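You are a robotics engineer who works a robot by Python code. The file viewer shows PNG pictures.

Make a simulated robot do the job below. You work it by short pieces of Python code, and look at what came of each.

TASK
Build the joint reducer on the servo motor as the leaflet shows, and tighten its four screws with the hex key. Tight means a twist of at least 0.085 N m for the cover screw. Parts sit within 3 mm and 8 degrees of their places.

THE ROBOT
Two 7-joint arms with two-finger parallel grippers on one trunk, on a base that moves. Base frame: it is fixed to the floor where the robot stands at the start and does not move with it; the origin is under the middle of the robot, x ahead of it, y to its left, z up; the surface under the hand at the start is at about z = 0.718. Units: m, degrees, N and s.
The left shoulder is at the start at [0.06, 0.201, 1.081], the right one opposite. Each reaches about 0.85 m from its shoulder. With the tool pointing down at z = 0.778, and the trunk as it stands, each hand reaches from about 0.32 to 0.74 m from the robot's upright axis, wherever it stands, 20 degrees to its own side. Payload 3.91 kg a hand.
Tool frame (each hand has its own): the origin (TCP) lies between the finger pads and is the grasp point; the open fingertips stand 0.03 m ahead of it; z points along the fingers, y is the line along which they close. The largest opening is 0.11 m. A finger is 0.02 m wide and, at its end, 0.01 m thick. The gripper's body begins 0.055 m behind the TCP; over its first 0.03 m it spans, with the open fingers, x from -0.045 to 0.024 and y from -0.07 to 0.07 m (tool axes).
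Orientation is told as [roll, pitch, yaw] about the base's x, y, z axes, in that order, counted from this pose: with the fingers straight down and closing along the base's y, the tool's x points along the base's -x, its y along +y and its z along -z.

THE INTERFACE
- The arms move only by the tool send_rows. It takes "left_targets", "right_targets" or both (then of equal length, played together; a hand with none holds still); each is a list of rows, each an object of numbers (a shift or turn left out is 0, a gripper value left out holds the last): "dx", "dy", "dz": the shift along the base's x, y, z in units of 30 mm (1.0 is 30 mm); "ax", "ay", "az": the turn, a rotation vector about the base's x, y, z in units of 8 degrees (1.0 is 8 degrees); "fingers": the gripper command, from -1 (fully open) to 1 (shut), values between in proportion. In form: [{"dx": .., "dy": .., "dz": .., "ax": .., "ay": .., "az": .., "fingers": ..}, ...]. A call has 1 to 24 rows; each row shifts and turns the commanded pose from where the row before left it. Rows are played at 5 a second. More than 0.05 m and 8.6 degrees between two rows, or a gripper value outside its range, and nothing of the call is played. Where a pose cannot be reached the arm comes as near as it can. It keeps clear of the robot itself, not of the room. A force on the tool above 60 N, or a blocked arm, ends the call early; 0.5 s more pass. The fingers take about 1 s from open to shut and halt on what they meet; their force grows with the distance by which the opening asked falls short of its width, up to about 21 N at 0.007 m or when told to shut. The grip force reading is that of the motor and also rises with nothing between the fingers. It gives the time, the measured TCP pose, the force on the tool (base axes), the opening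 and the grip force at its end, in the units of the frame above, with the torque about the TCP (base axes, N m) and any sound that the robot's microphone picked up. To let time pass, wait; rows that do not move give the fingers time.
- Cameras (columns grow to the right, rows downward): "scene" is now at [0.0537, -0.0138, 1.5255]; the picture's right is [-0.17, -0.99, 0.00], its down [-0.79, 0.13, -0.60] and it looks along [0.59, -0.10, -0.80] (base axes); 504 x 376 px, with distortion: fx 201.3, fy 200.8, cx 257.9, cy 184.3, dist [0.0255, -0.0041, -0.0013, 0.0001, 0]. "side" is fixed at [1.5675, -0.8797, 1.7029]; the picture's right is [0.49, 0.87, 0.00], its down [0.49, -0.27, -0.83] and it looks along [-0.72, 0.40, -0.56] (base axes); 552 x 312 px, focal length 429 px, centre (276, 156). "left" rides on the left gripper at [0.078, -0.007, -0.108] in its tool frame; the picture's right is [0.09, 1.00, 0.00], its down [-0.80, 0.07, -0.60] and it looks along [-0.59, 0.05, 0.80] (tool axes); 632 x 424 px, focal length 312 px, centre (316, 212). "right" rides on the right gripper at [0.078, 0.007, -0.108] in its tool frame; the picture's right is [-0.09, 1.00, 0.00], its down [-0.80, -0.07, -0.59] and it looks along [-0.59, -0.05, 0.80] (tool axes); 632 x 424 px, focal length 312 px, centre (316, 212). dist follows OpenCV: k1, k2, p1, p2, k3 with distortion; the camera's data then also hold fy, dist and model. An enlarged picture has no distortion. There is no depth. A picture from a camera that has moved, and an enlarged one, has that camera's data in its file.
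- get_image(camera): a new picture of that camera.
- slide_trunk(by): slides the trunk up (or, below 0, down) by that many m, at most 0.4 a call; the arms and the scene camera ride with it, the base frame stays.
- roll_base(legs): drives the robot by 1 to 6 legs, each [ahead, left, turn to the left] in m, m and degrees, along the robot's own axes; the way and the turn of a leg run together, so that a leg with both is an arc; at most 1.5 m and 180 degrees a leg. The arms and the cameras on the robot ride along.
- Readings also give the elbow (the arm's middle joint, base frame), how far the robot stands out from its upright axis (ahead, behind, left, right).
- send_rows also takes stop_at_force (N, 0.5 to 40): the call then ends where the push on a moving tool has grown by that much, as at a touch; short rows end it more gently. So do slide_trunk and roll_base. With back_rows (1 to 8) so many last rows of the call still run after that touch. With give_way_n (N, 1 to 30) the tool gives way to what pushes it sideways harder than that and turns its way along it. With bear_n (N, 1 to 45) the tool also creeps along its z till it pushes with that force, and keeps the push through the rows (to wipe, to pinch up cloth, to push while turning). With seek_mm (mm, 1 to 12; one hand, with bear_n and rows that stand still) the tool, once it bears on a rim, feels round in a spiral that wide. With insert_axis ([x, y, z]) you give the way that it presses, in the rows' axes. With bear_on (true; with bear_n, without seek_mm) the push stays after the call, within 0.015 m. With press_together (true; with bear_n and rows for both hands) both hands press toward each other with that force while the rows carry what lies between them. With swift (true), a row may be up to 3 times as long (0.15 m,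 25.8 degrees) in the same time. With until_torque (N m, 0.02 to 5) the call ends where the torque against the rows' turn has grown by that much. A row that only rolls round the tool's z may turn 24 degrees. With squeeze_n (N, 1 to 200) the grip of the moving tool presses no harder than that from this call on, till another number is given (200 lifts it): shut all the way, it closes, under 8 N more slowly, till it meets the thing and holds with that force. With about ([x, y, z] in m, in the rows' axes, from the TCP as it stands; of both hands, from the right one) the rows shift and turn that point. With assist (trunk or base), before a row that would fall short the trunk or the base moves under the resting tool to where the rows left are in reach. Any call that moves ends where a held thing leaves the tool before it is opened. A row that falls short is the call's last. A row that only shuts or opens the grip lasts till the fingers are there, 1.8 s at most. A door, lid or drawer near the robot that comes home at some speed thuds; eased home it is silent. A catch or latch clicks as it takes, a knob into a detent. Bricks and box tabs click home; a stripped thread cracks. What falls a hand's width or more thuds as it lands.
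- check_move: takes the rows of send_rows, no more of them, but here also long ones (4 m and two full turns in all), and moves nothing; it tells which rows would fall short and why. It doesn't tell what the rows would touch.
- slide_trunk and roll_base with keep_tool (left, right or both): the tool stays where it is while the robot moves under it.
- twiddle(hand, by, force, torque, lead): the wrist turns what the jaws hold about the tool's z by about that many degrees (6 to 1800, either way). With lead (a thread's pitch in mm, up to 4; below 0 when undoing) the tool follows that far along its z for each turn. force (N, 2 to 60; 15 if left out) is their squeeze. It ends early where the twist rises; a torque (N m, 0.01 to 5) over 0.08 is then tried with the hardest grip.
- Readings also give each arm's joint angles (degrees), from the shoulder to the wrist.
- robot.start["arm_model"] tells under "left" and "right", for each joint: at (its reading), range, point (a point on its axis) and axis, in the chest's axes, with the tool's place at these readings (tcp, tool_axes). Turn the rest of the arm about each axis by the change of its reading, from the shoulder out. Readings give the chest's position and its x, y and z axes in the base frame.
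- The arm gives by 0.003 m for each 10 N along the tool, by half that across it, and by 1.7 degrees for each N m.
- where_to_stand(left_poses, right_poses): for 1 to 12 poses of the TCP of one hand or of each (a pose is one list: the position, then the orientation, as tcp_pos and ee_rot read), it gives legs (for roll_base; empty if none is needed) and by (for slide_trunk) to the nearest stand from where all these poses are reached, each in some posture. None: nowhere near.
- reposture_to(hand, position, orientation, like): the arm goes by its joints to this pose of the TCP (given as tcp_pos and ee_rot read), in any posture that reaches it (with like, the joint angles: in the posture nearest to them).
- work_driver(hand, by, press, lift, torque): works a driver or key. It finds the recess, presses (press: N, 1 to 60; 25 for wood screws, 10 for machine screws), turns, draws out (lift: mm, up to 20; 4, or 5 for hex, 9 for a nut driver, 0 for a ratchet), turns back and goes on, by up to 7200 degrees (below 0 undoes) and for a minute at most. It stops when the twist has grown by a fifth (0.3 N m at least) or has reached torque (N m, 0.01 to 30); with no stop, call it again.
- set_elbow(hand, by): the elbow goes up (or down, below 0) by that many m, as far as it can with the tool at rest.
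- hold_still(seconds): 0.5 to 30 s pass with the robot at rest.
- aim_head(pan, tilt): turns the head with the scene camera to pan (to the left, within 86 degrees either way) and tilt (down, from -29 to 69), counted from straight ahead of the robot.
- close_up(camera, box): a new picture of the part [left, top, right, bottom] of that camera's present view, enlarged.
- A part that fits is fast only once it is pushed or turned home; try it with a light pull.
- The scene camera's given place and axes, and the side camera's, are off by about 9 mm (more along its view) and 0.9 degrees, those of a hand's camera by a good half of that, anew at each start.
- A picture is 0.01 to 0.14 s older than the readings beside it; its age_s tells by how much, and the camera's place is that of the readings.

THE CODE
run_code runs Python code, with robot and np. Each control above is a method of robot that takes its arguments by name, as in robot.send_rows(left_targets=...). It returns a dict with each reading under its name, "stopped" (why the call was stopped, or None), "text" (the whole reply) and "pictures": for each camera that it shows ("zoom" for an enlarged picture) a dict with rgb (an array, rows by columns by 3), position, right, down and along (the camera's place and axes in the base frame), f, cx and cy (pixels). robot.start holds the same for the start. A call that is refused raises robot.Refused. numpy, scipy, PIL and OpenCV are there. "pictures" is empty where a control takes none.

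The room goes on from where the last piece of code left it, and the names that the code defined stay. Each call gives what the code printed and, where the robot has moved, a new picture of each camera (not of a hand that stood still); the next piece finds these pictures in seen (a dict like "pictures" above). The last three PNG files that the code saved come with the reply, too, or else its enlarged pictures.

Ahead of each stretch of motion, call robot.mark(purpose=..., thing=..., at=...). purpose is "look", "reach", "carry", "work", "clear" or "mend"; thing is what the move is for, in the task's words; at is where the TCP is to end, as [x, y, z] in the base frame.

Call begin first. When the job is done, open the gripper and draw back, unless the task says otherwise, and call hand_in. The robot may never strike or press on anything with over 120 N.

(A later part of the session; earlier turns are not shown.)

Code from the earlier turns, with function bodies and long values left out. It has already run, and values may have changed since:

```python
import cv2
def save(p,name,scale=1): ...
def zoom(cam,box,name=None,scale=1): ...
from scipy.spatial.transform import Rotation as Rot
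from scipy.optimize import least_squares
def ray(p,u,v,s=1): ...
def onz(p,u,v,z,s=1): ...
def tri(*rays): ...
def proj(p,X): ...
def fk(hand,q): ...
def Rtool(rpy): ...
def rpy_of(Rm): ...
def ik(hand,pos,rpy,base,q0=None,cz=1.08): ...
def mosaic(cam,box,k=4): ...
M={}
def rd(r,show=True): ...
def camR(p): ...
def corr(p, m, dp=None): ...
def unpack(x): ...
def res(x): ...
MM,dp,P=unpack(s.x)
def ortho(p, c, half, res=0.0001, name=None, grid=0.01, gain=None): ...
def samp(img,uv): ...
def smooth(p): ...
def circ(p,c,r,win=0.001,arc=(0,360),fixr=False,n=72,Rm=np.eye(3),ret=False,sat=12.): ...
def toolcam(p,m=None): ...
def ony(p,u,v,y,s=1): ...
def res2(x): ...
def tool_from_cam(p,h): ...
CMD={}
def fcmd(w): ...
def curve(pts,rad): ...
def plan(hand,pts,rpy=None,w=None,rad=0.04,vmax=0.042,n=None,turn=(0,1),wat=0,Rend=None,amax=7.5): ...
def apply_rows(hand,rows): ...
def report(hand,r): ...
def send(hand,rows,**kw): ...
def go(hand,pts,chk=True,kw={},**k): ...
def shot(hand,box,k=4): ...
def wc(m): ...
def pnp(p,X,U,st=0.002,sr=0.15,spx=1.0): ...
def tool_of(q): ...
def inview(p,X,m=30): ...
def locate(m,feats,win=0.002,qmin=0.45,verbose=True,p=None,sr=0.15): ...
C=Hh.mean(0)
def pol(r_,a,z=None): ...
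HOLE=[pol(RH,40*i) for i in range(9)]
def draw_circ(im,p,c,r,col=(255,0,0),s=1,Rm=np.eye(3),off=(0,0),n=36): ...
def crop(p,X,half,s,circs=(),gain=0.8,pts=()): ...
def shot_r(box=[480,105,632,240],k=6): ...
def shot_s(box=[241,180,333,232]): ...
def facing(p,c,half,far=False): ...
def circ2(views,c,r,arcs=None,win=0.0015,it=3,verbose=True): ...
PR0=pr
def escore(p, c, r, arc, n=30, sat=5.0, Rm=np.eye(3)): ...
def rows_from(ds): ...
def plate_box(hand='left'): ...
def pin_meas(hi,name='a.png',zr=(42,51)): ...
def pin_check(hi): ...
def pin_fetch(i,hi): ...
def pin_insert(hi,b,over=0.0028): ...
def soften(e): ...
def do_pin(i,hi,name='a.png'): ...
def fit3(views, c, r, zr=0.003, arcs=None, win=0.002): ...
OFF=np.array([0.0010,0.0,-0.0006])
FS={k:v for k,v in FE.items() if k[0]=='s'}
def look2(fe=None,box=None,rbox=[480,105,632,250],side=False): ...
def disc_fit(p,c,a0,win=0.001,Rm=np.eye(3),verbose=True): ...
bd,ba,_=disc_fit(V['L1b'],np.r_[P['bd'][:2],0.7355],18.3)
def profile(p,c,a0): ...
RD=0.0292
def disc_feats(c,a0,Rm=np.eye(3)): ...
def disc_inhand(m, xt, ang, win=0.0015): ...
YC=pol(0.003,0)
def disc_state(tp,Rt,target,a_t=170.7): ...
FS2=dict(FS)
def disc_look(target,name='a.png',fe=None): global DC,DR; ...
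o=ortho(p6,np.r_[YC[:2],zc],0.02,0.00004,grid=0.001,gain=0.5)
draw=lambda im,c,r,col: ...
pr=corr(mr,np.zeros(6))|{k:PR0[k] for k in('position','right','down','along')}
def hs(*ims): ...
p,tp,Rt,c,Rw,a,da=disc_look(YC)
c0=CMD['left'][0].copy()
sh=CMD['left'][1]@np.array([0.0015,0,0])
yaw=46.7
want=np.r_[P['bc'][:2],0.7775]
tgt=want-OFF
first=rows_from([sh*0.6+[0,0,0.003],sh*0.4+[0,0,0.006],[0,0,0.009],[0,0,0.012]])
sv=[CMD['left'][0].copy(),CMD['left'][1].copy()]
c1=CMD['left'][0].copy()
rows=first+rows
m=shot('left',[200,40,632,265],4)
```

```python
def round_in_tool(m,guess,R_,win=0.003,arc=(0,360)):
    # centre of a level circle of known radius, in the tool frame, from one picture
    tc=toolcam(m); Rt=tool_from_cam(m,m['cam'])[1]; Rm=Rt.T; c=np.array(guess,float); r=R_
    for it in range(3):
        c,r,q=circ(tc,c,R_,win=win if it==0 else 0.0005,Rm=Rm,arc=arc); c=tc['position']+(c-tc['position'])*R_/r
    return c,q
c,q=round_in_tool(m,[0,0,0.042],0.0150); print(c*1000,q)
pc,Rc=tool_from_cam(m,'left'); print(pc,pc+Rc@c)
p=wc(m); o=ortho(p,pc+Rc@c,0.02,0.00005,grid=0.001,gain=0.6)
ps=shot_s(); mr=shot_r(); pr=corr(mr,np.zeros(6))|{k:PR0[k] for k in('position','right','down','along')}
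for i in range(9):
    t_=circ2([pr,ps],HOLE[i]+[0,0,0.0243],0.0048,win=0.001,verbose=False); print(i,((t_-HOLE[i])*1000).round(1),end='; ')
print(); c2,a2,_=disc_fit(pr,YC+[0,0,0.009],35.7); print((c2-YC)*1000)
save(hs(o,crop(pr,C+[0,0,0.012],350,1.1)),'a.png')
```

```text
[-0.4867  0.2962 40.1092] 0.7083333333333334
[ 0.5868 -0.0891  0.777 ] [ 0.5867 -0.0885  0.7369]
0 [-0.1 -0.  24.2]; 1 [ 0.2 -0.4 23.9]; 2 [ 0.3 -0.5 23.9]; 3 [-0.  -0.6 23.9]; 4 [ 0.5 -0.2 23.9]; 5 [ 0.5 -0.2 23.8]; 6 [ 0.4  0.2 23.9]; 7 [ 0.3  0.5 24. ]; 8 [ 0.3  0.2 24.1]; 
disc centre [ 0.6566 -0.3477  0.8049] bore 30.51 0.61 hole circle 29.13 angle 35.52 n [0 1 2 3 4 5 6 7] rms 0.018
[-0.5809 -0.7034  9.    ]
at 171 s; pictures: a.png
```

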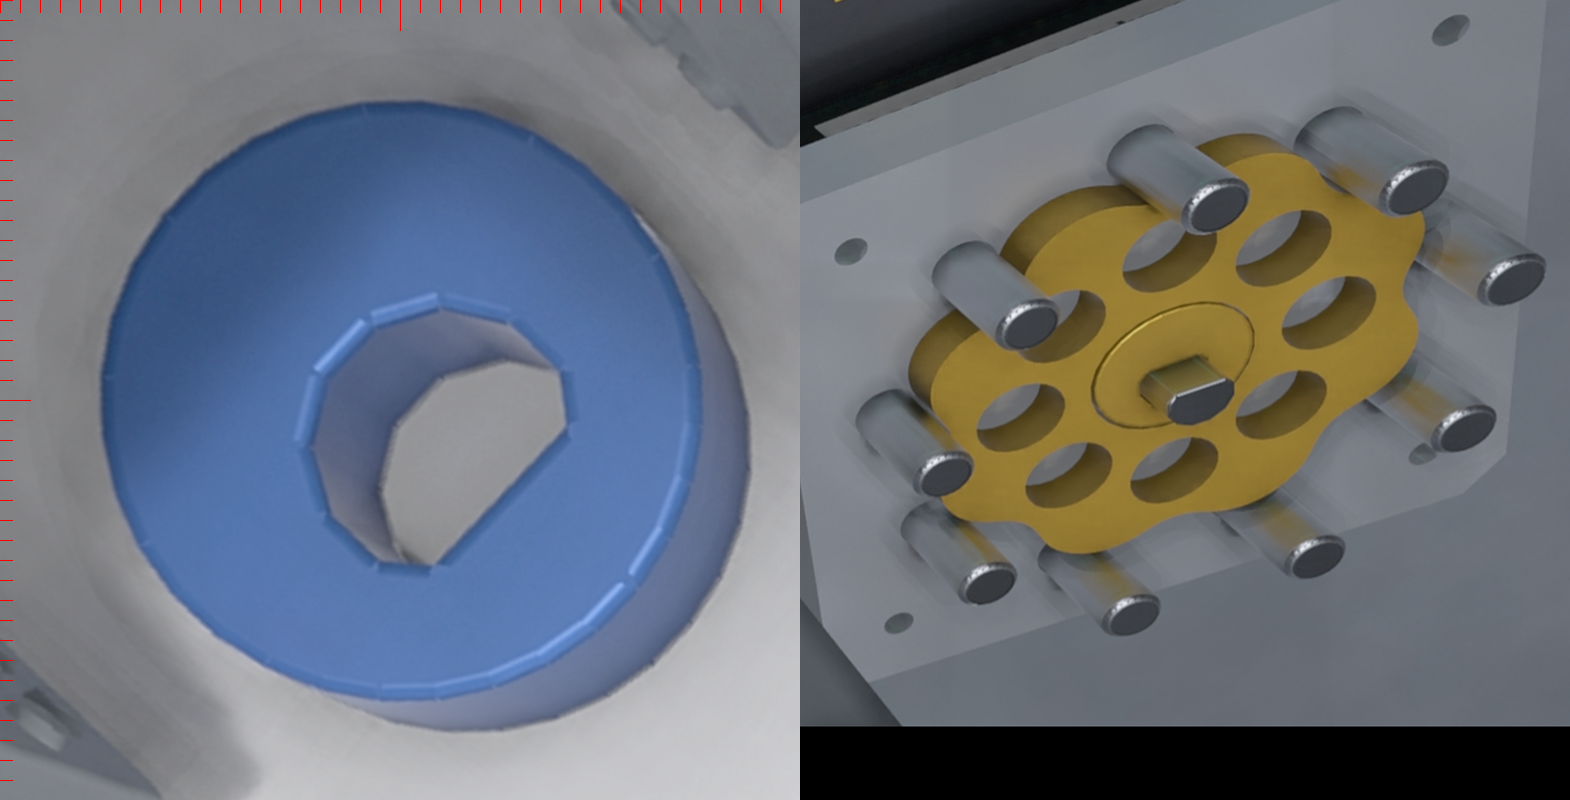

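```python
c0=CMD['left'][0].copy()
r=send('left',plan('left',[c0+[0,0,-0.0158]],n=4)+[dict(),dict(fingers=1.0)])
assert 0.028<r['left_opening']<0.031
m=shot('left',[268,120,373,215],6); cI,q=round_in_tool(m,[0,0,0.025],0.0150); print(cI*1000,q)
OFF=np.array([0.0012,0.0,-0.0006])
yaw=46.5-(225.9-170.5)+0.15; Rg=Rtool((0,0,yaw)); print(yaw)
tgt=np.r_[(C-Rg@[cI[0]+0.003,0,0])[:2],0.857]-OFF
c0=CMD['left'][0].copy()
robot.mark(purpose='carry',thing='blue cam',at=[tgt[0],tgt[1],0.839])
rows=plan('left',[[c0[0],c0[1],0.885],[tgt[0],tgt[1],0.89],tgt],rad=[0.07,0.028,0],vmax=0.046,rpy=(0,0,yaw),turn=(0.12,0.9))
r=send('left',rows+rows_from([[0,0,-0.003],[0,0,-0.002],[0,0,-0.001]]))
p,pr,tp,Rt=look2(fe=FS2)
ct=circ2([p,pr],tp+Rt@cI,0.0149,arcs=[None,(20,200)],win=0.001); print('cam top - C',(ct-C)*1000,'in tool',Rt.T@(ct-tp)*1000)
cb=circ2([p,pr],ct-[0,0,0.009],0.015,arcs=[facing(p,ct,50),(130,230)],win=0.001); print('cam bottom in tool',Rt.T@(cb-tp)*1000)
o=ortho(p,np.r_[C[:2],ct[2]],0.02,0.00005,grid=0.001,gain=0.6); cv2.circle(o,(400,400),int(0.0066/0.00005),(255,0,0),1); cv2.circle(o,(400,400),2,(255,0,0),-1)
save(hs(o,crop(pr,C+[0,0,0.022],100,4,[(ct,0.0149),(cb,0.015,(0,255,0))])),'a.png')
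```

```text
t=172.4 left cmd [ 0.5877 -0.0911  0.7623] tcp-cmd [-1.2  2.  -2.7]  rot [-0.2, 0.2, 46.5] F [-0.5, 0.7, -0.3] T [-0.02, -0.03, 0.02] open 0.029 20.7 | stopped: None
    ["left joints allow a turn about the tool's z of: [290.0, -180.0]"]
[-0.8884  0.2086 26.3296] 0.5416666666666666
-8.750000000000005
t=176.1 left cmd [ 0.661  -0.3478  0.8516] tcp-cmd [-3.1 -0.2 -0.5]  rot [0.3, 0.1, -8.6] F [-0.7, -0.2, -0.3] T [-0.04, 0.01, 0.01] open 0.029 20.8 | stopped: None
    ["left joints allow a turn about the tool's z of: [230.0, -170.0]"]
located by ['s0', 's1', 's3', 't0', 't1', 't2', 't7', 't8'] rms px 0.58 shift [ 0.71 -2.41  0.57] [0.01 0.12 0.01] tool [ 0.6611 -0.3485  0.8512] [ 0.28  0.18 -8.71] tool-cmd [ 0.12 -0.7  -0.43]
circ2 [ 0.6608 -0.3481  0.8264] miss mm [0.12 0.12] [0.57, 0.65]
cam top - C [ 0.7081 -0.6242 30.4911] in tool [ 0.2742  0.2269 24.7957]
circ2 [ 0.6609 -0.3483  0.8172] miss mm [0. 0.] [0.96, 1.0]
cam bottom in tool [ 0.1456  0.08   33.973 ]
at 176 s; pictures: scene, left, side, a.png
```

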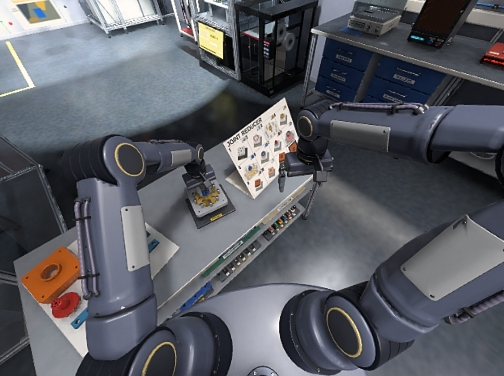

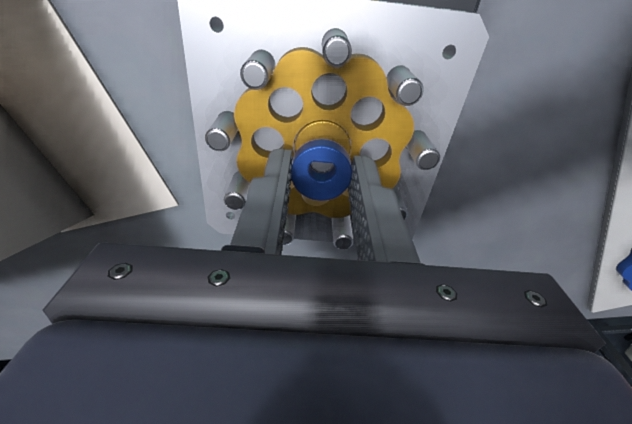

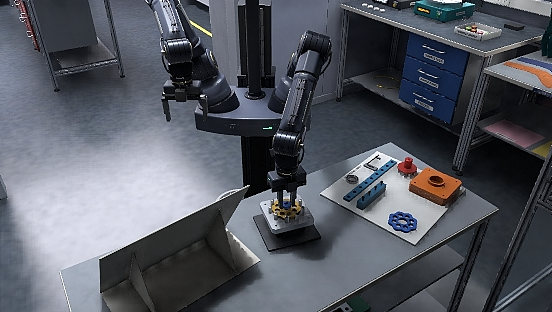

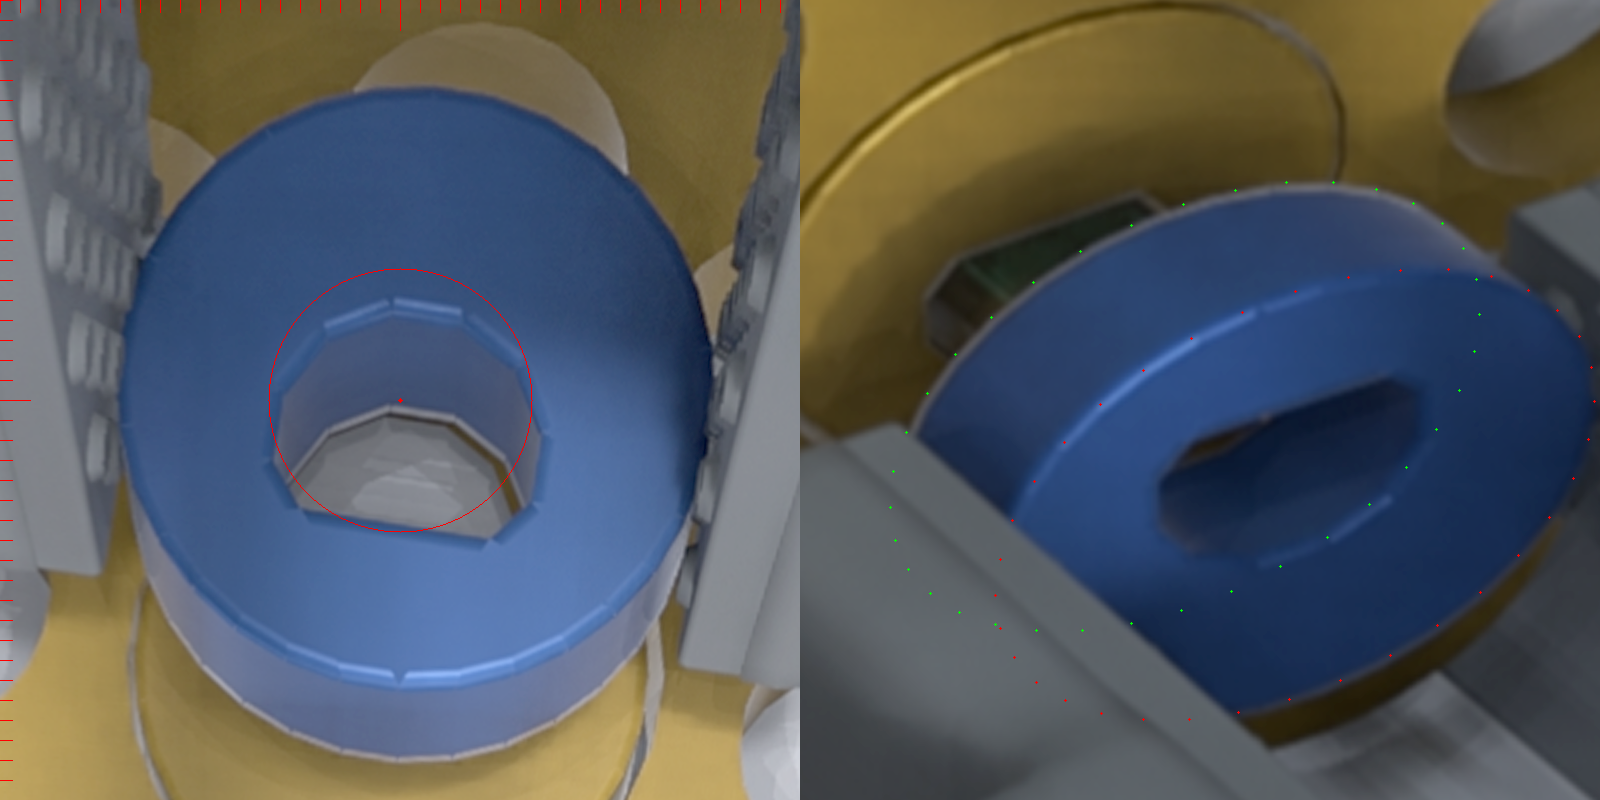

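```python
cI=Rt.T@((ct+cb)/2-tp); BC=pol(0.003,180)
rows=rows_from([[0.0009,0.0001,-0.0006],[0.0007,0.0001,-0.0007],[0,0,-0.0005]]); rows[0]['az']=-0.3/8; rows[1]['az']=-0.3/8
r=send('left',rows+[dict()])
m=shot('left',plate_box(),4); p,tp,Rt=locate(m,FS2,win=0.0035,qmin=0.6); print('cam mid - place',((tp+Rt@cI-BC)*1000).round(2))
o=ortho(p,np.r_[C[:2],tp[2]-0.0248],0.02,0.00008,grid=0.001,gain=0.6); cv2.circle(o,(250,250),int(0.0066/0.00008),(255,0,0),1); save(o,'a.png')
```

```text
t=177.1 left cmd [ 0.6626 -0.3476  0.8498] tcp-cmd [-2.1  0.6 -1.3]  rot [0.3, 0.2, -9.1] F [-0.4, 0.0, -0.6] T [0.03, -0.02, 0.01] open 0.029 21.1 | stopped: None
    ["left joints allow a turn about the tool's z of: [230.0, -170.0]"]
located by ['s0', 's1', 's3', 't0', 't1', 't2', 't7', 't8'] rms px 0.72 shift [ 0.93 -1.05  1.82] [-0.07  0.15 -0.02] tool [ 0.6627 -0.348   0.8494] [ 0.27  0.32 -9.21] tool-cmd [ 0.13 -0.38 -0.38]
cam mid - place [-0.67  0.34 24.15]
at 177 s; pictures: scene, side, a.png
```

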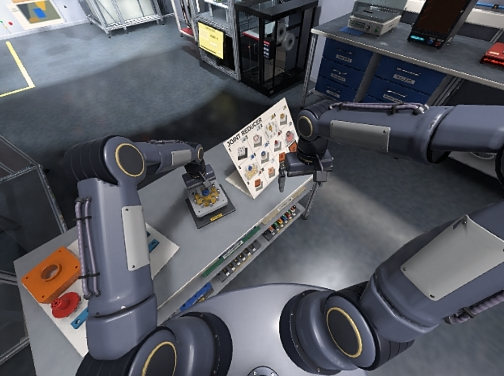

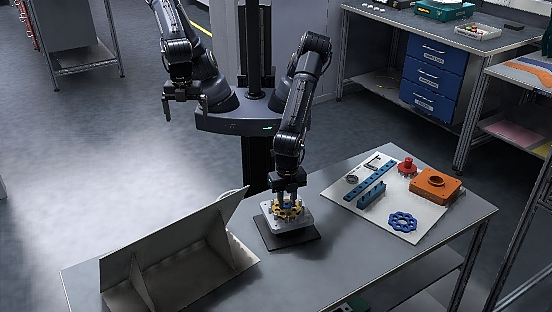

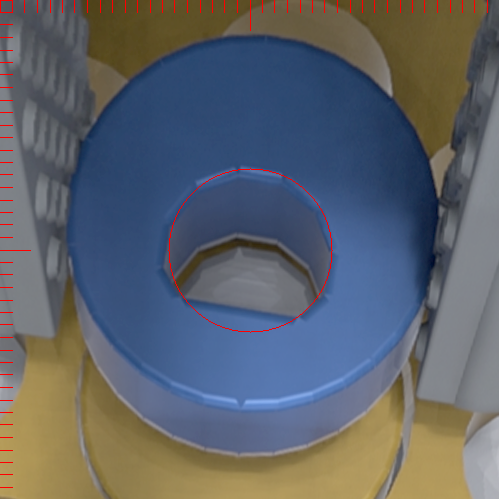

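```python
robot.mark(purpose='work',thing='blue cam',at=[tp[0],tp[1],0.839])
rows=rows_from([[0.0004,-0.0002,-0.0007],[0,0,-0.001],[0,0,-0.001],[0,0,-0.0012],[0,0,-0.002],[0,0,-0.0025],[0,0,-0.002],[0,0,-0.0015],[0,0,-0.0008]])
r=send('left',rows+[dict(),dict()],stop_at_force=10)
p,pr,tp,Rt=look2(fe=FS2); print('cam mid - place',((tp+Rt@cI-BC)*1000).round(2))
ct=circ2([p,pr],tp+Rt@(cI-[0,0,0.0046]),0.0149,arcs=[None,(20,200)],win=0.001); print('cam top - place',(ct-BC)*1000)
save(hs(ortho(p,np.r_[C[:2],ct[2]],0.025,0.00008,grid=0.001,gain=0.6),crop(pr,C+[0,0,0.014],100,3)),'a.png')
```

```text
t=179.5 left cmd [ 0.663  -0.3478  0.8371] tcp-cmd [-2.3  1.6  0.8]  rot [0.2, 0.2, -9.1] F [-1.3, 1.2, 6.2] T [-0.06, 0.06, -0.02] open 0.029 21.1 | stopped: None
    ["left joints allow a turn about the tool's z of: [230.0, -170.0]"]
located by ['s0', 's3', 't0', 't1', 't7', 't8'] rms px 0.90 shift [ 3.57 -0.72  1.4 ] [-0.04  0.15  0.11] tool [ 0.6637 -0.3478  0.8386] [ 0.04  0.26 -9.2 ] tool-cmd [0.72 0.01 1.45]
cam mid - place [ 0.33  0.4  13.28]
circ2 [ 0.6635 -0.3477  0.8137] miss mm [0.02 0.02] [0.53, 0.74]
cam top - place [ 0.4386  0.3435 17.8449]
at 180 s; pictures: scene, left, side, a.png
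```

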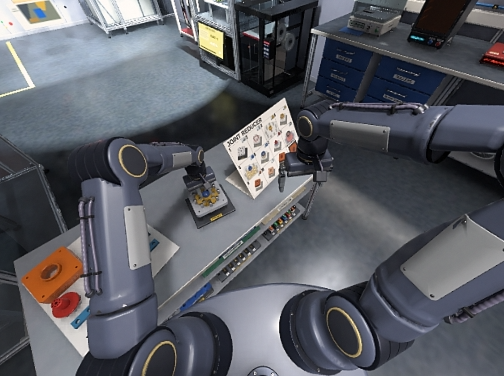

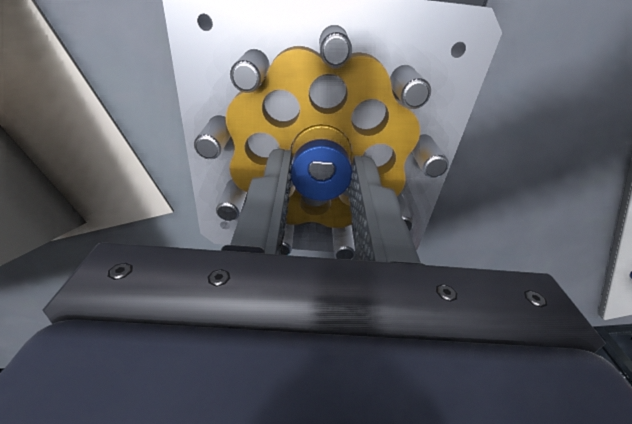

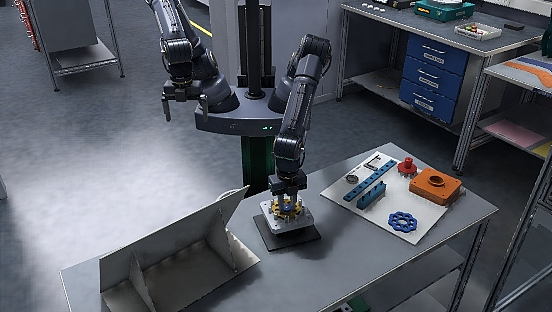

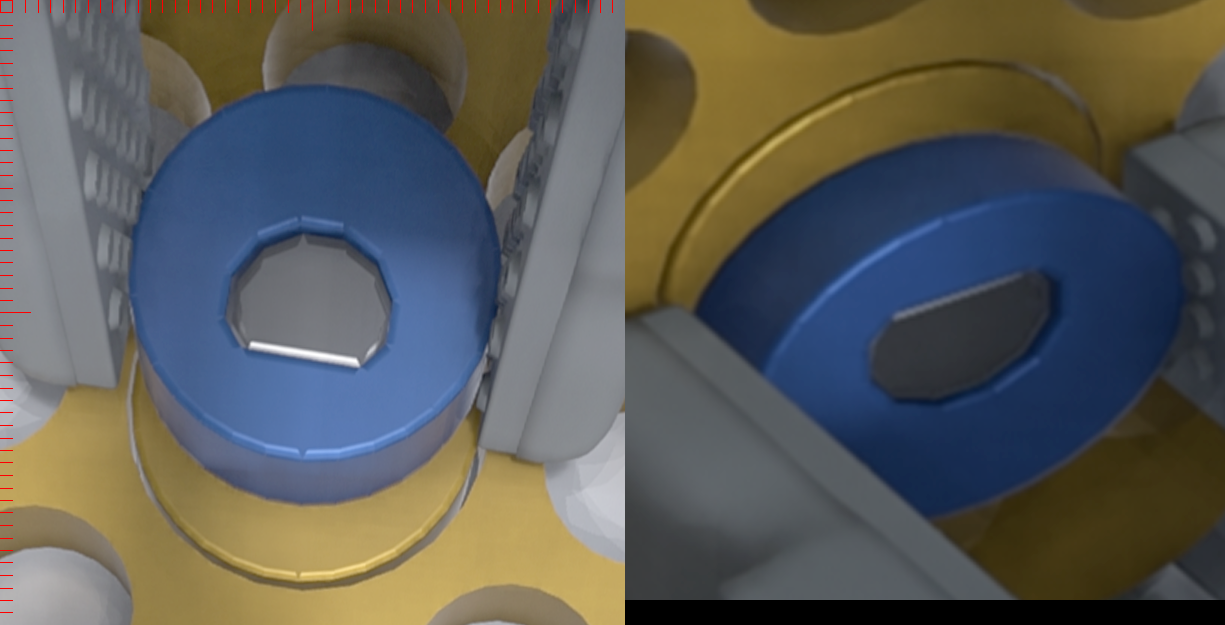

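```python
c0=CMD['left'][0].copy()
robot.mark(purpose='clear',thing='blue cam',at=[c0[0],c0[1],0.88])
send('left',[dict(fingers=fcmd(0.040))])
yaw=-26.55; Rg=Rtool((0,0,yaw)); want=np.r_[(bd-Rg@[0.0061,0,0])[:2],0.7775]
tgt=want-np.array([0.0022,0.0015,-0.0012])
robot.mark(purpose='reach',thing='blue disc',at=[want[0],want[1],0.760])
rows=plan('left',[[c0[0],c0[1],0.895],[tgt[0],tgt[1],0.87],tgt+[0,0,0.005]],rad=[0.03,0.06,0],vmax=0.048,rpy=(0,0,yaw),w=0.11,wat=0.3,turn=(0.25,0.85))+rows_from([[0,0,-0.003],[0,0,-0.002]])
print(len(rows),robot.check_move(left_targets=rows)['text'])
r=send('left',rows)
m=shot('left',[190,40,450,265],4); p,tp,Rt=locate(m,disc_feats(bd,18.35),win=0.004,qmin=0.6)
print('disc in tool',Rt.T@(bd-tp)*1000); save(m,'a.png',0.6)
```

```text
t=180.7 left cmd [ 0.663  -0.3478  0.8371] tcp-cmd [-2.4  1.6  1.1]  rot [0.4, 0.3, -9.2] F [-0.1, 0.7, 0.2] T [0.0, 0.06, -0.01] open 0.04 0.0 | stopped: None
    ["left joints allow a turn about the tool's z of: [230.0, -170.0]"]
19 every row is in reach
t=185.7 left cmd [ 0.8358 -0.0022  0.7787] tcp-cmd [-2.2  1.1 -1.8]  rot [0.0, 0.3, -26.7] F [0.1, 0.0, 0.5] T [0.01, -0.01, -0.02] open 0.11 0.1 | stopped: None
    ["left joints allow a turn about the tool's z of: [160.0, -210.0]"]
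located by ['d0', 'd1', 'd2', 'd3', 'd4', 'd5', 'd6', 'd7', 'dc'] rms px 0.20 shift [ 1.88  1.63 -1.53] [0.06 0.02 0.04] tool [ 0.8385 -0.0009  0.7765] [  0.02   0.26 -26.54] tool-cmd [ 2.65  1.26 -2.17]
disc in tool [ 6.4299  0.0018 41.0604]
at 186 s; pictures: scene, left, side, a.png
```

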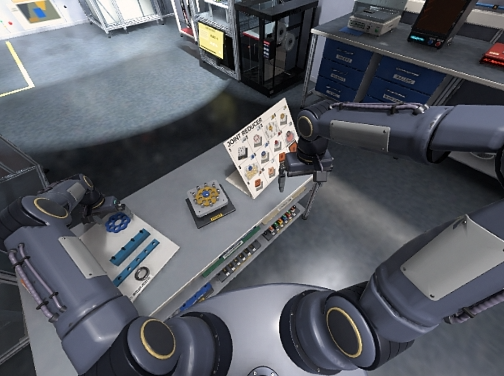

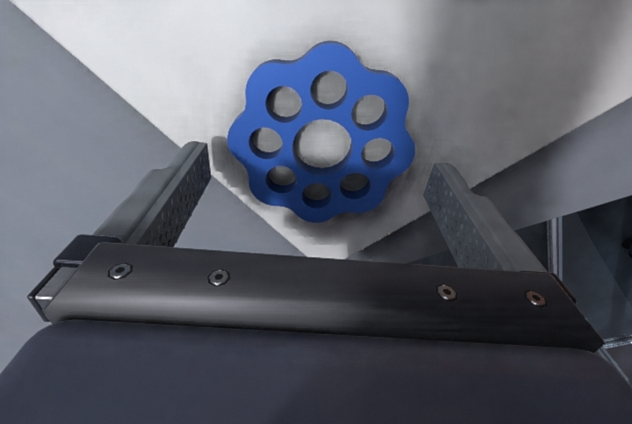

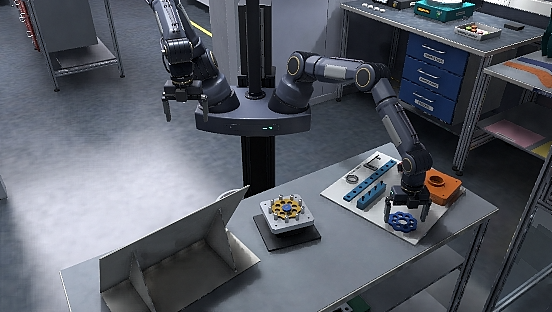

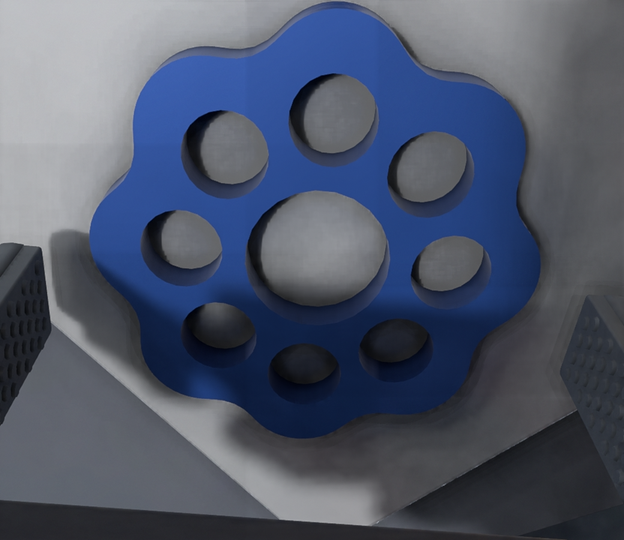

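```python
c0=CMD['left'][0].copy()
r=send('left',plan('left',[c0+[-0.0002,0,-0.0160]],n=5)+[dict(),dict(fingers=1.0)])
v=Rt.T@np.array([np.cos(np.radians(18.35)),np.sin(np.radians(18.35)),0]); ANG=np.degrees(np.arctan2(v[1],v[0])); print(ANG)
m=shot('left',[190,40,450,265],4); DC,DR=disc_inhand(m,[0.006,0,0.0255],ANG); save(m,'a.png',0.5)
```

```text
t=188.3 left cmd [ 0.8356 -0.0022  0.7627] tcp-cmd [-1.6  2.  -1.9]  rot [-0.2, 0.2, -26.7] F [1.4, 1.5, 0.4] T [-0.01, -0.04, 0.03] open 0.0959 20.7 | stopped: None
    ["left joints allow a turn about the tool's z of: [160.0, -210.0]"]
135.11451788595312
disc in tool [ 4.86  0.11 25.8 ] normal [ 0.0067 -0.0006 -1.    ] hole angle 135.18 n 9 rms 0.11
at 188 s; pictures: scene, left, side, a.png
```

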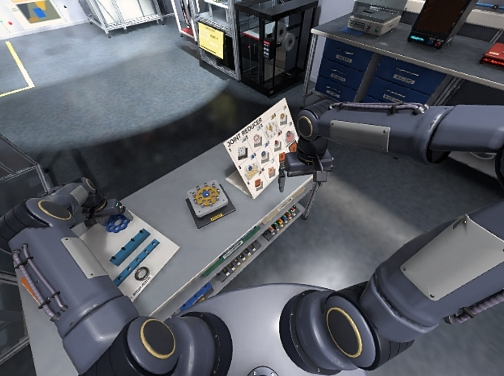

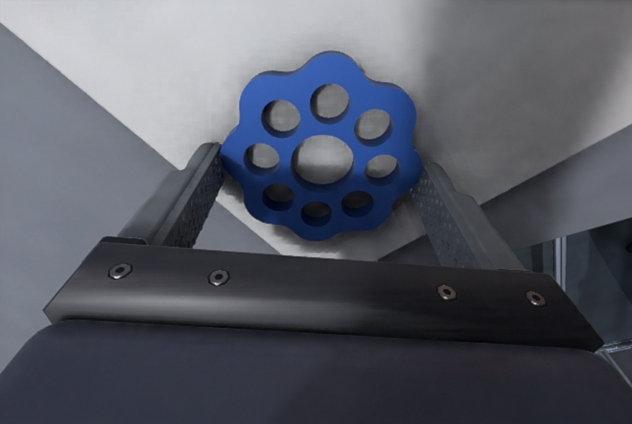

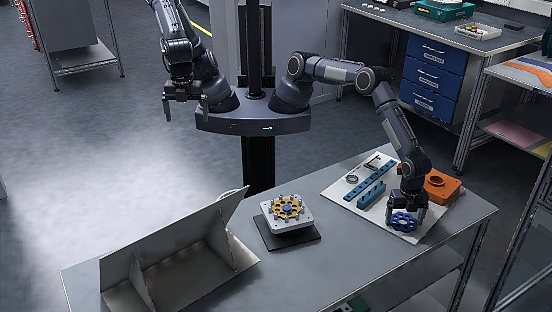

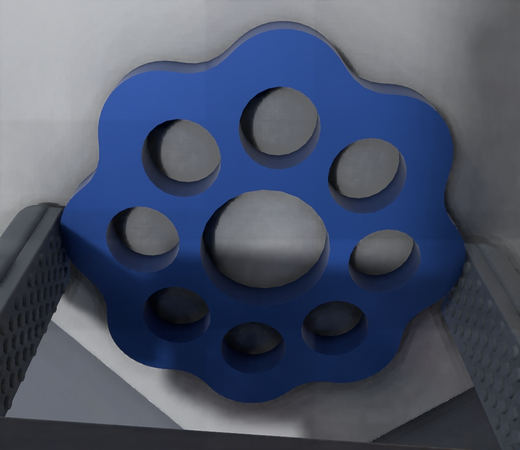

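```python
BCm=BC+[0.0003,0.0002,0]
a_now=18.35-(135.18-135.11); yaw=-26.6+(35.55-a_now)+0.15; Rg=Rtool((0,0,yaw)); print(yaw)
tilt=np.cross(Rg@DR[:,2],[0,0,1]); Rg=Rot.from_rotvec(tilt*0.7).as_matrix()@Rg; print(rpy_of(Rg))
tgt=np.r_[(BCm-Rg@DC)[:2],0.866]-np.array([0.0011,-0.0002,-0.0006])
c0=CMD['left'][0].copy()
robot.mark(purpose='carry',thing='blue disc',at=[tgt[0],tgt[1],0.840])
rows=plan('left',[[c0[0],c0[1],0.885],[tgt[0],tgt[1],0.895],tgt],rad=[0.07,0.025,0],vmax=0.042,Rend=Rg,turn=(0.25,0.85))
r=send('left',rows+rows_from([[0,0,-0.003],[0,0,-0.002]]))
m=shot('left',[130,0,520,265],4); DC,DR=disc_inhand(m,DC,ANG); p,tp,Rt=locate(m,FS,win=0.0035,qmin=0.6); save(m,'a.png',0.7)
c,Rw,a,da=disc_state(tp,Rt,BC)
mr=shot_r([470,105,632,260]); pr=corr(mr,np.zeros(6))|{k:PR0[k] for k in('position','right','down','along')}
c2,a2,_=disc_fit(pr,c,a); print('right cam: ',((c2-BC)*1000).round(2),a2-35.7)
ps=shot_s(); c3,a3,_=disc_fit(ps,c,a); print('side cam: ',((c3-BC)*1000).round(2),a3-35.7)
```

```text
-9.180000000000012
[-0.026   0.2667 -9.1801]
t=192.9 left cmd [ 0.6672 -0.3485  0.8616] tcp-cmd [-2.   1.3 -0.9]  rot [-0.2, 0.6, -9.6] F [0.0, 0.8, -3.5] T [-0.01, -0.01, -0.01] open 0.0958 21.3 | stopped: None
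    ["left joints allow a turn about the tool's z of: [230.0, -170.0]"]
disc in tool [ 4.86  0.08 25.75] normal [ 0.0067 -0.0013 -1.    ] hole angle 135.17 n 9 rms 0.08
located by ['s0', 's2', 's3'] rms px 0.21 shift [ 1.6  -1.55  0.76] [-0.03  0.03 -0.03] tool [ 0.6674 -0.3494  0.8611] [-0.23  0.6  -9.63] tool-cmd [ 0.21 -0.94 -0.48]
disc-target mm [-0.75 -0.59 39.53] turn err -0.5 normal [0.0041 0.002  1.    ]
disc centre [ 0.6626 -0.3485  0.8354] bore 30.89 0.88 hole circle 29.07 angle 35.05 n [0 1 2 3 4 5 6 7] rms 0.087
right cam:  [-0.43 -0.52 39.53] -0.646351398025736
disc centre [ 0.6618 -0.3486  0.8354] bore 31.04 0.85 hole circle 29.28 angle 35.09 n [0 1 2 3 4 5 6 7] rms 0.118
side cam:  [-1.23 -0.59 39.53] -0.6127450046217007
at 193 s; pictures: scene, left, side, a.png
```

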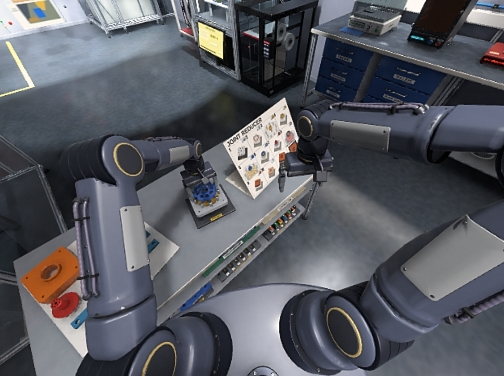

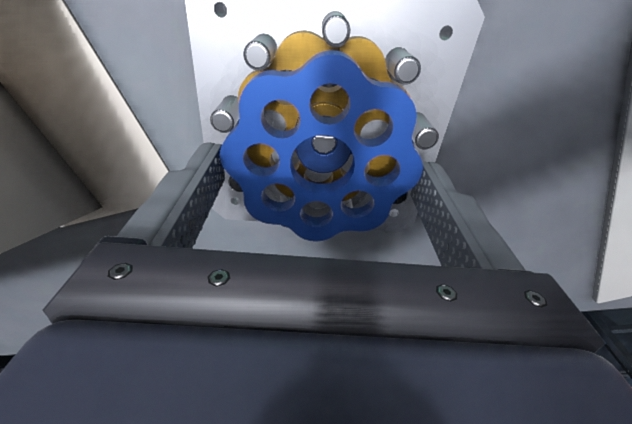

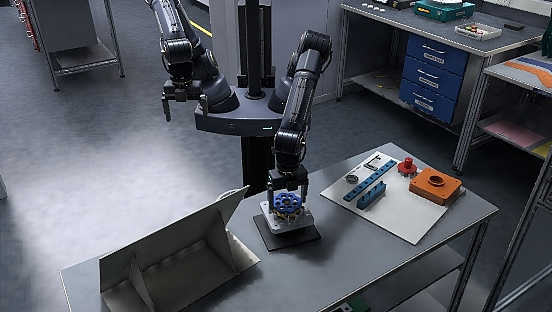

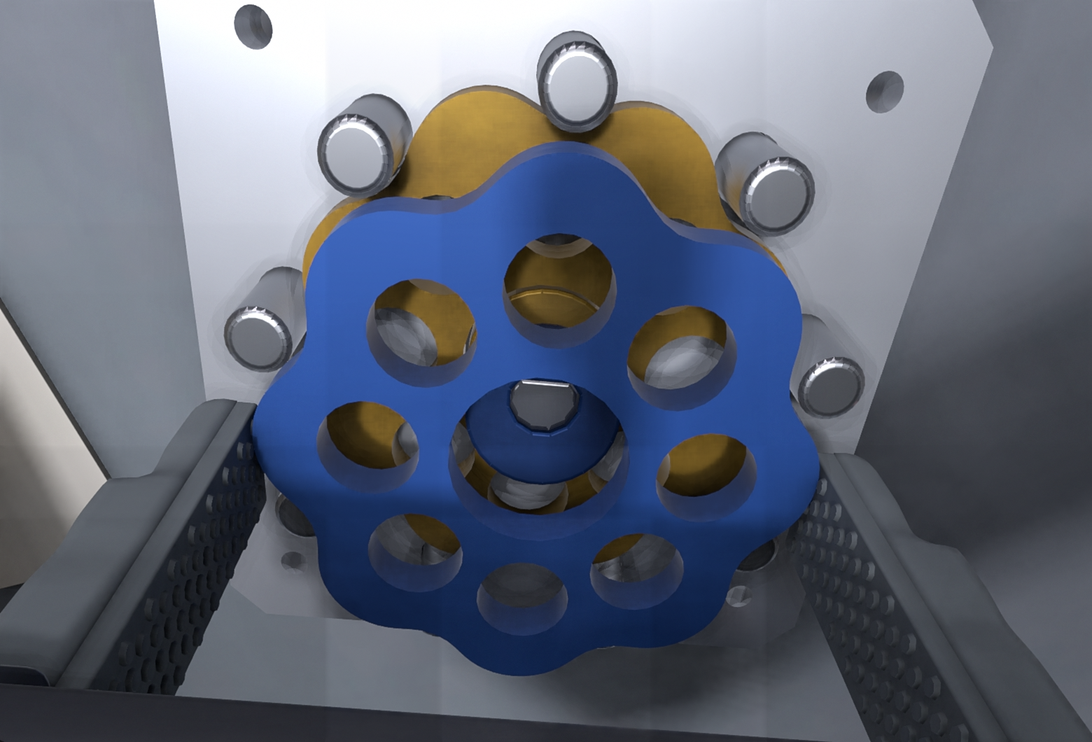

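```python
cc,rr,q=circ(p,BC+[0,0,0.0178],0.0149,win=0.0008,fixr=True,arc=(-85,65)); print('blue cam',((cc-BC)*1000).round(2),q)
rows=rows_from([[0.0004,0.0003,-0.0015],[0.0003,0.0002,-0.0018],[0,0,-0.0012]])
for k in(0,1): rows[k].update(az=0.21/8,ax=0.05/8,ay=-0.1/8)
r=send('left',rows+[dict()])
p,tp,Rt,c,Rw,a,da=disc_look(BC)
cc,rr,q=circ(p,BC+[0,0,0.0178],0.0149,win=0.0008,fixr=True,arc=(-85,65)); print('blue cam',((cc-BC)*1000).round(2),q)
```

```text
blue cam [ 0.29  0.27 17.8 ] 0.9722222222222222
t=194.4 left cmd [ 0.6679 -0.348   0.8571] tcp-cmd [-2.6  1.1 -1.7]  rot [0.3, 0.4, -9.1] F [0.3, -0.7, -1.9] T [-0.03, -0.03, -0.02] open 0.0958 20.8 | stopped: None
    ["left joints allow a turn about the tool's z of: [230.0, -170.0]"]
disc in tool [ 4.85  0.08 25.77] normal [ 0.0073 -0.0015 -1.    ] hole angle 135.17 n 9 rms 0.08
located by ['s2', 's3'] rms px 0.12 shift [ 0.4  -1.26  0.77] [-0.01 -0.   -0.06] tool [ 0.6682 -0.349   0.8562] [ 0.3   0.23 -9.19] tool-cmd [ 0.3  -0.98 -0.91]
disc-target mm [ 0.24  0.04 34.56] turn err -0.06 normal [-0.0042 -0.0061  1.    ]
blue cam [ 0.06  0.37 17.8 ] 0.8472222222222222
at 194 s; pictures: scene, left, side, a.png
```

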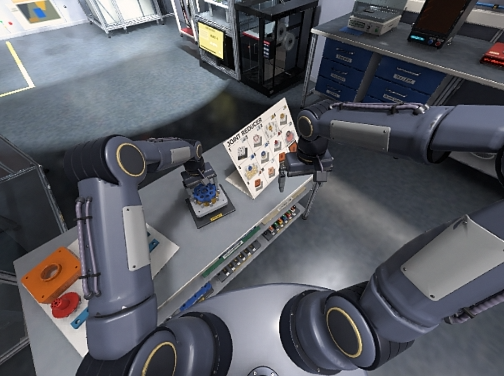

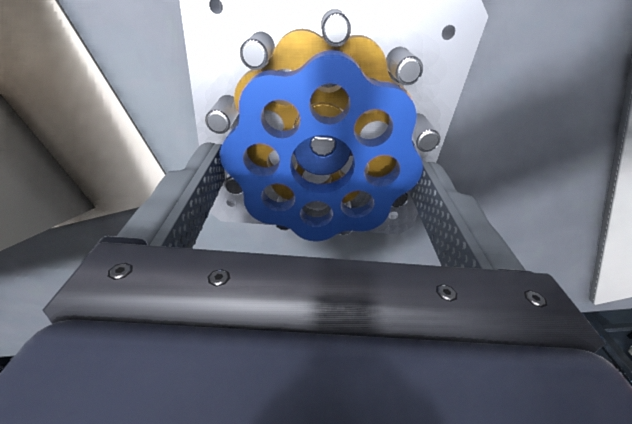

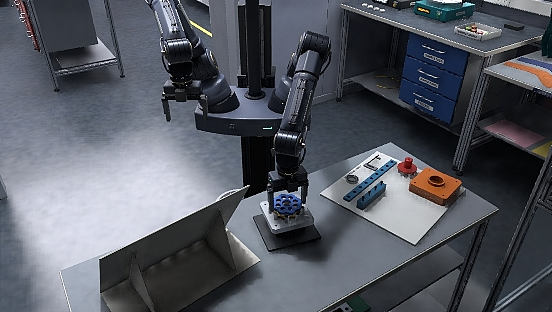

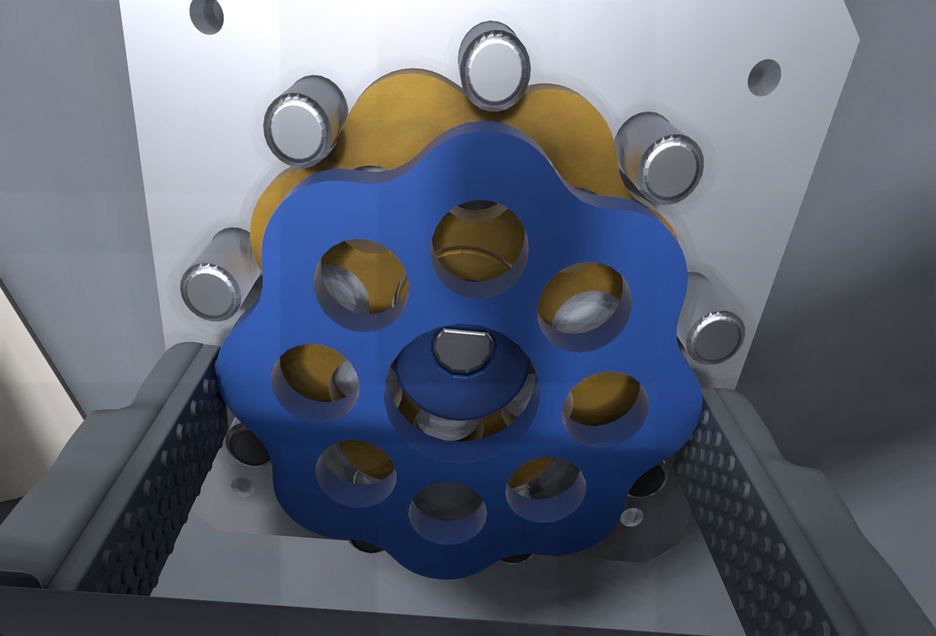

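```python
robot.mark(purpose='work',thing='blue disc',at=[tp[0],tp[1],0.840])
rows=rows_from([[-0.0001,0.0001,-0.001],[0,0,-0.0012],[0,0,-0.0014],[0,0,-0.0016],[0,0,-0.0012]])
rows[0].update(ax=-0.1/8,ay=0.08/8)
r=send('left',rows+[dict(),dict()],stop_at_force=6)
p,tp,Rt,c,Rw,a,da=disc_look(BC)
cc,rr,q=circ(p,BC+[0,0,0.0178],0.0149,win=0.0008,fixr=True,arc=(-85,65)); print('blue cam',((cc-BC)*1000).round(2),q)
```

```text
t=196.0 left cmd [ 0.6678 -0.3479  0.8507] tcp-cmd [-0.9  0.1 -1.4]  rot [0.3, 0.4, -9.1] F [-0.4, -0.6, -0.9] T [0.0, -0.02, -0.02] open 0.0959 20.9 | stopped: None
    ["left joints allow a turn about the tool's z of: [230.0, -170.0]"]
Traceback (most recent call last):
  File "code68", line 6, in <module>
    p,tp,Rt,c,Rw,a,da=disc_look(BC)
                      ~~~~~~~~~^^^^
  File "code54", line 8, in disc_look
    m=shot('left',[130,0,520,265],4); DC,DR=disc_inhand(m,DC,ANG); p,tp,Rt=locate(m,fe or FS,win=0.0035,qmin=0.6); save(m,name,0.6)
                                            ~~~~~~~~~~~^^^^^^^^^^
  File "code51", line 17, in disc_inhand
    s=least_squares(f,np.zeros(6),x_scale=0.001,loss='soft_l1',f_scale=0.5); c=c+s.x[:3]; Rm=Rot.from_rotvec(s.x[3:]).as_matrix()@Rm
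  File "code51", line 16, in <lambda>
    f=lambda x:(proj(tc,c+x[:3]+X@(Rot.from_rotvec(x[3:]).as_matrix()@Rm).T)-U).ravel()
                                ~^~~~~~~~~~~~~~~~~~~~~~~~~~~~~~~~~~~~~~~~~~
ValueError: matmul: Input operand 1 has a mismatch in its core dimension 0, with gufunc signature (n?,k),(k,m?)->(n?,m?) (size 3 is different from 0)
at 196 s; pictures: scene, left, side, 703_zoom.png, 704_zoom.png, 705_zoom.png
```

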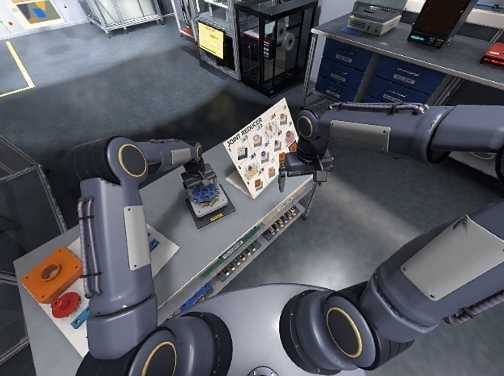

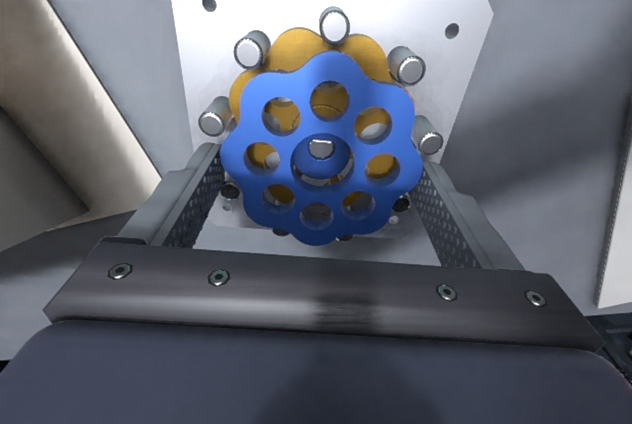

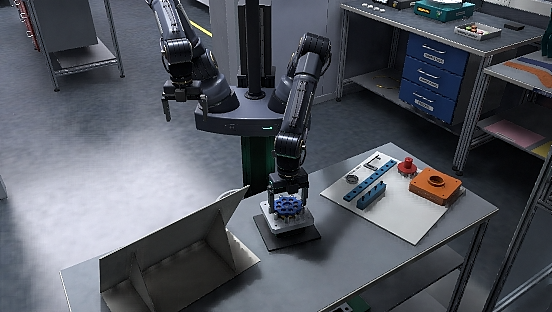

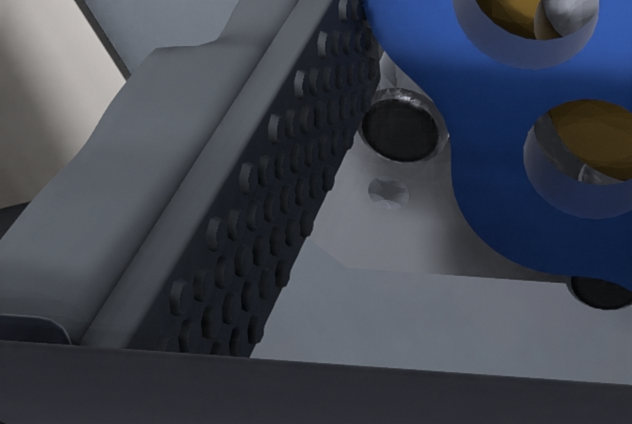

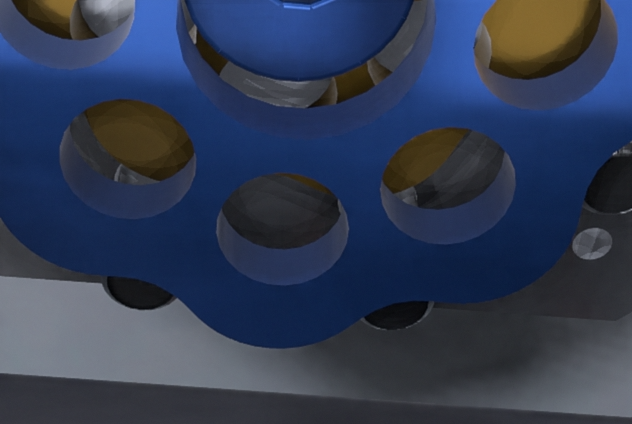

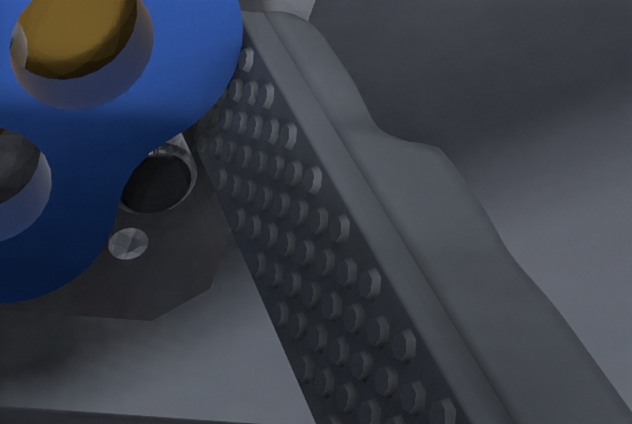

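```python
def disc_inhand(m,xt,ang,win=0.0015,tilts=(0,)):
    tc=toolcam(m); smooth(tc)
    loc=np.array([[RD*np.cos(np.radians(45*k)),RD*np.sin(np.radians(45*k)),0] for k in range(8)]+[[0,0,0]]); rad=[0.00855]*8+[0.0155]
    R0_=Rot.from_euler('z',ang,degrees=True).as_matrix()@np.diag([1.,-1,-1]); best=(-1,)
    for t in tilts:
        Ry=Rot.from_euler('y',t,degrees=True).as_matrix(); Rm=Ry@R0_
        G=np.stack(np.meshgrid(np.arange(-1.5,1.6,0.2),[0],np.arange(-1.5,1.6,0.5),indexing='ij'),-1).reshape(-1,3)/1000+np.array(xt)
        sc=sum(escore(tc,G+Rm@l,r0,(0,350),Rm=Rm,n=24) for l,r0 in zip(loc,rad))
        if sc.max()>best[0]: best=(sc.max(),G[sc.argmax()],Rm)
    _,c,Rm=best
    for it in range(3):
        X=[];U=[]
        for l,r0 in zip(loc,rad):
            x=c+Rm@l
            if not inview(tc,x,40): continue
            cc,rr,q=circ(tc,x,r0,win=win if it==0 else 0.0005,Rm=Rm)
            if q>0.5: X.append(l);U.append(proj(tc,cc))
        X=np.array(X);U=np.array(U)
        f=lambda x:(proj(tc,c+x[:3]+X@(Rot.from_rotvec(x[3:]).as_matrix()@Rm).T)-U).ravel()
        s=least_squares(f,np.zeros(6),x_scale=0.001,loss='soft_l1',f_scale=0.5); c=c+s.x[:3]; Rm=Rot.from_rotvec(s.x[3:]).as_matrix()@Rm
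    print('disc in tool',(c*1000).round(2),'normal',Rm[:,2].round(4),'hole angle',np.degrees(np.arctan2(Rm[1,0],Rm[0,0])).round(2),'n',len(X),'rms',np.sqrt((s.fun**2).mean()).round(2))
    return c,Rm
TILTS=np.arange(-8,8.1,1)
def disc_look(target,name='a.png',fe=None):
    global DC,DR
    m=shot('left',[130,0,520,265],4); DC,DR=disc_inhand(m,DC,ANG,win=0.0008,tilts=TILTS); p,tp,Rt=locate(m,fe or FS,win=0.0035,qmin=0.6); save(m,name,0.6)
    return (p,tp,Rt)+disc_state(tp,Rt,target)
p,tp,Rt,c,Rw,a,da=disc_look(BC)
cc,rr,q=circ(p,BC+[0,0,0.0178],0.0149,win=0.0008,fixr=True,arc=(-85,65)); print('blue cam',((cc-BC)*1000).round(2),q)
mr=shot_r([470,105,632,260]); pr=corr(mr,np.zeros(6))|{k:PR0[k] for k in('position','right','down','along')}; ps=shot_s()
save(hs(crop(pr,C+[0,0,0.025],300,1.5),crop(ps,C+[0,0,0.025],130,4,gain=0.6)),'b.png')
```

```text
disc in tool [ 5.28  0.08 25.8 ] normal [ 0.1034 -0.0016 -0.9946] hole angle 134.98 n 9 rms 0.06
located by ['s2', 's3'] rms px 0.02 shift [ 1.13 -0.78 -0.04] [-0.01 -0.02 -0.01] tool [ 0.6695 -0.3482  0.8498] [ 0.31  0.32 -9.21] tool-cmd [ 1.77 -0.28 -0.93]
disc-target mm [ 1.15  0.92 28.11] turn err 0.08 normal [-0.0977  0.0087  0.9952]
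blue cam [ 0.14  0.28 17.8 ] 0.8611111111111112
at 196 s; pictures: a.png, b.png
```

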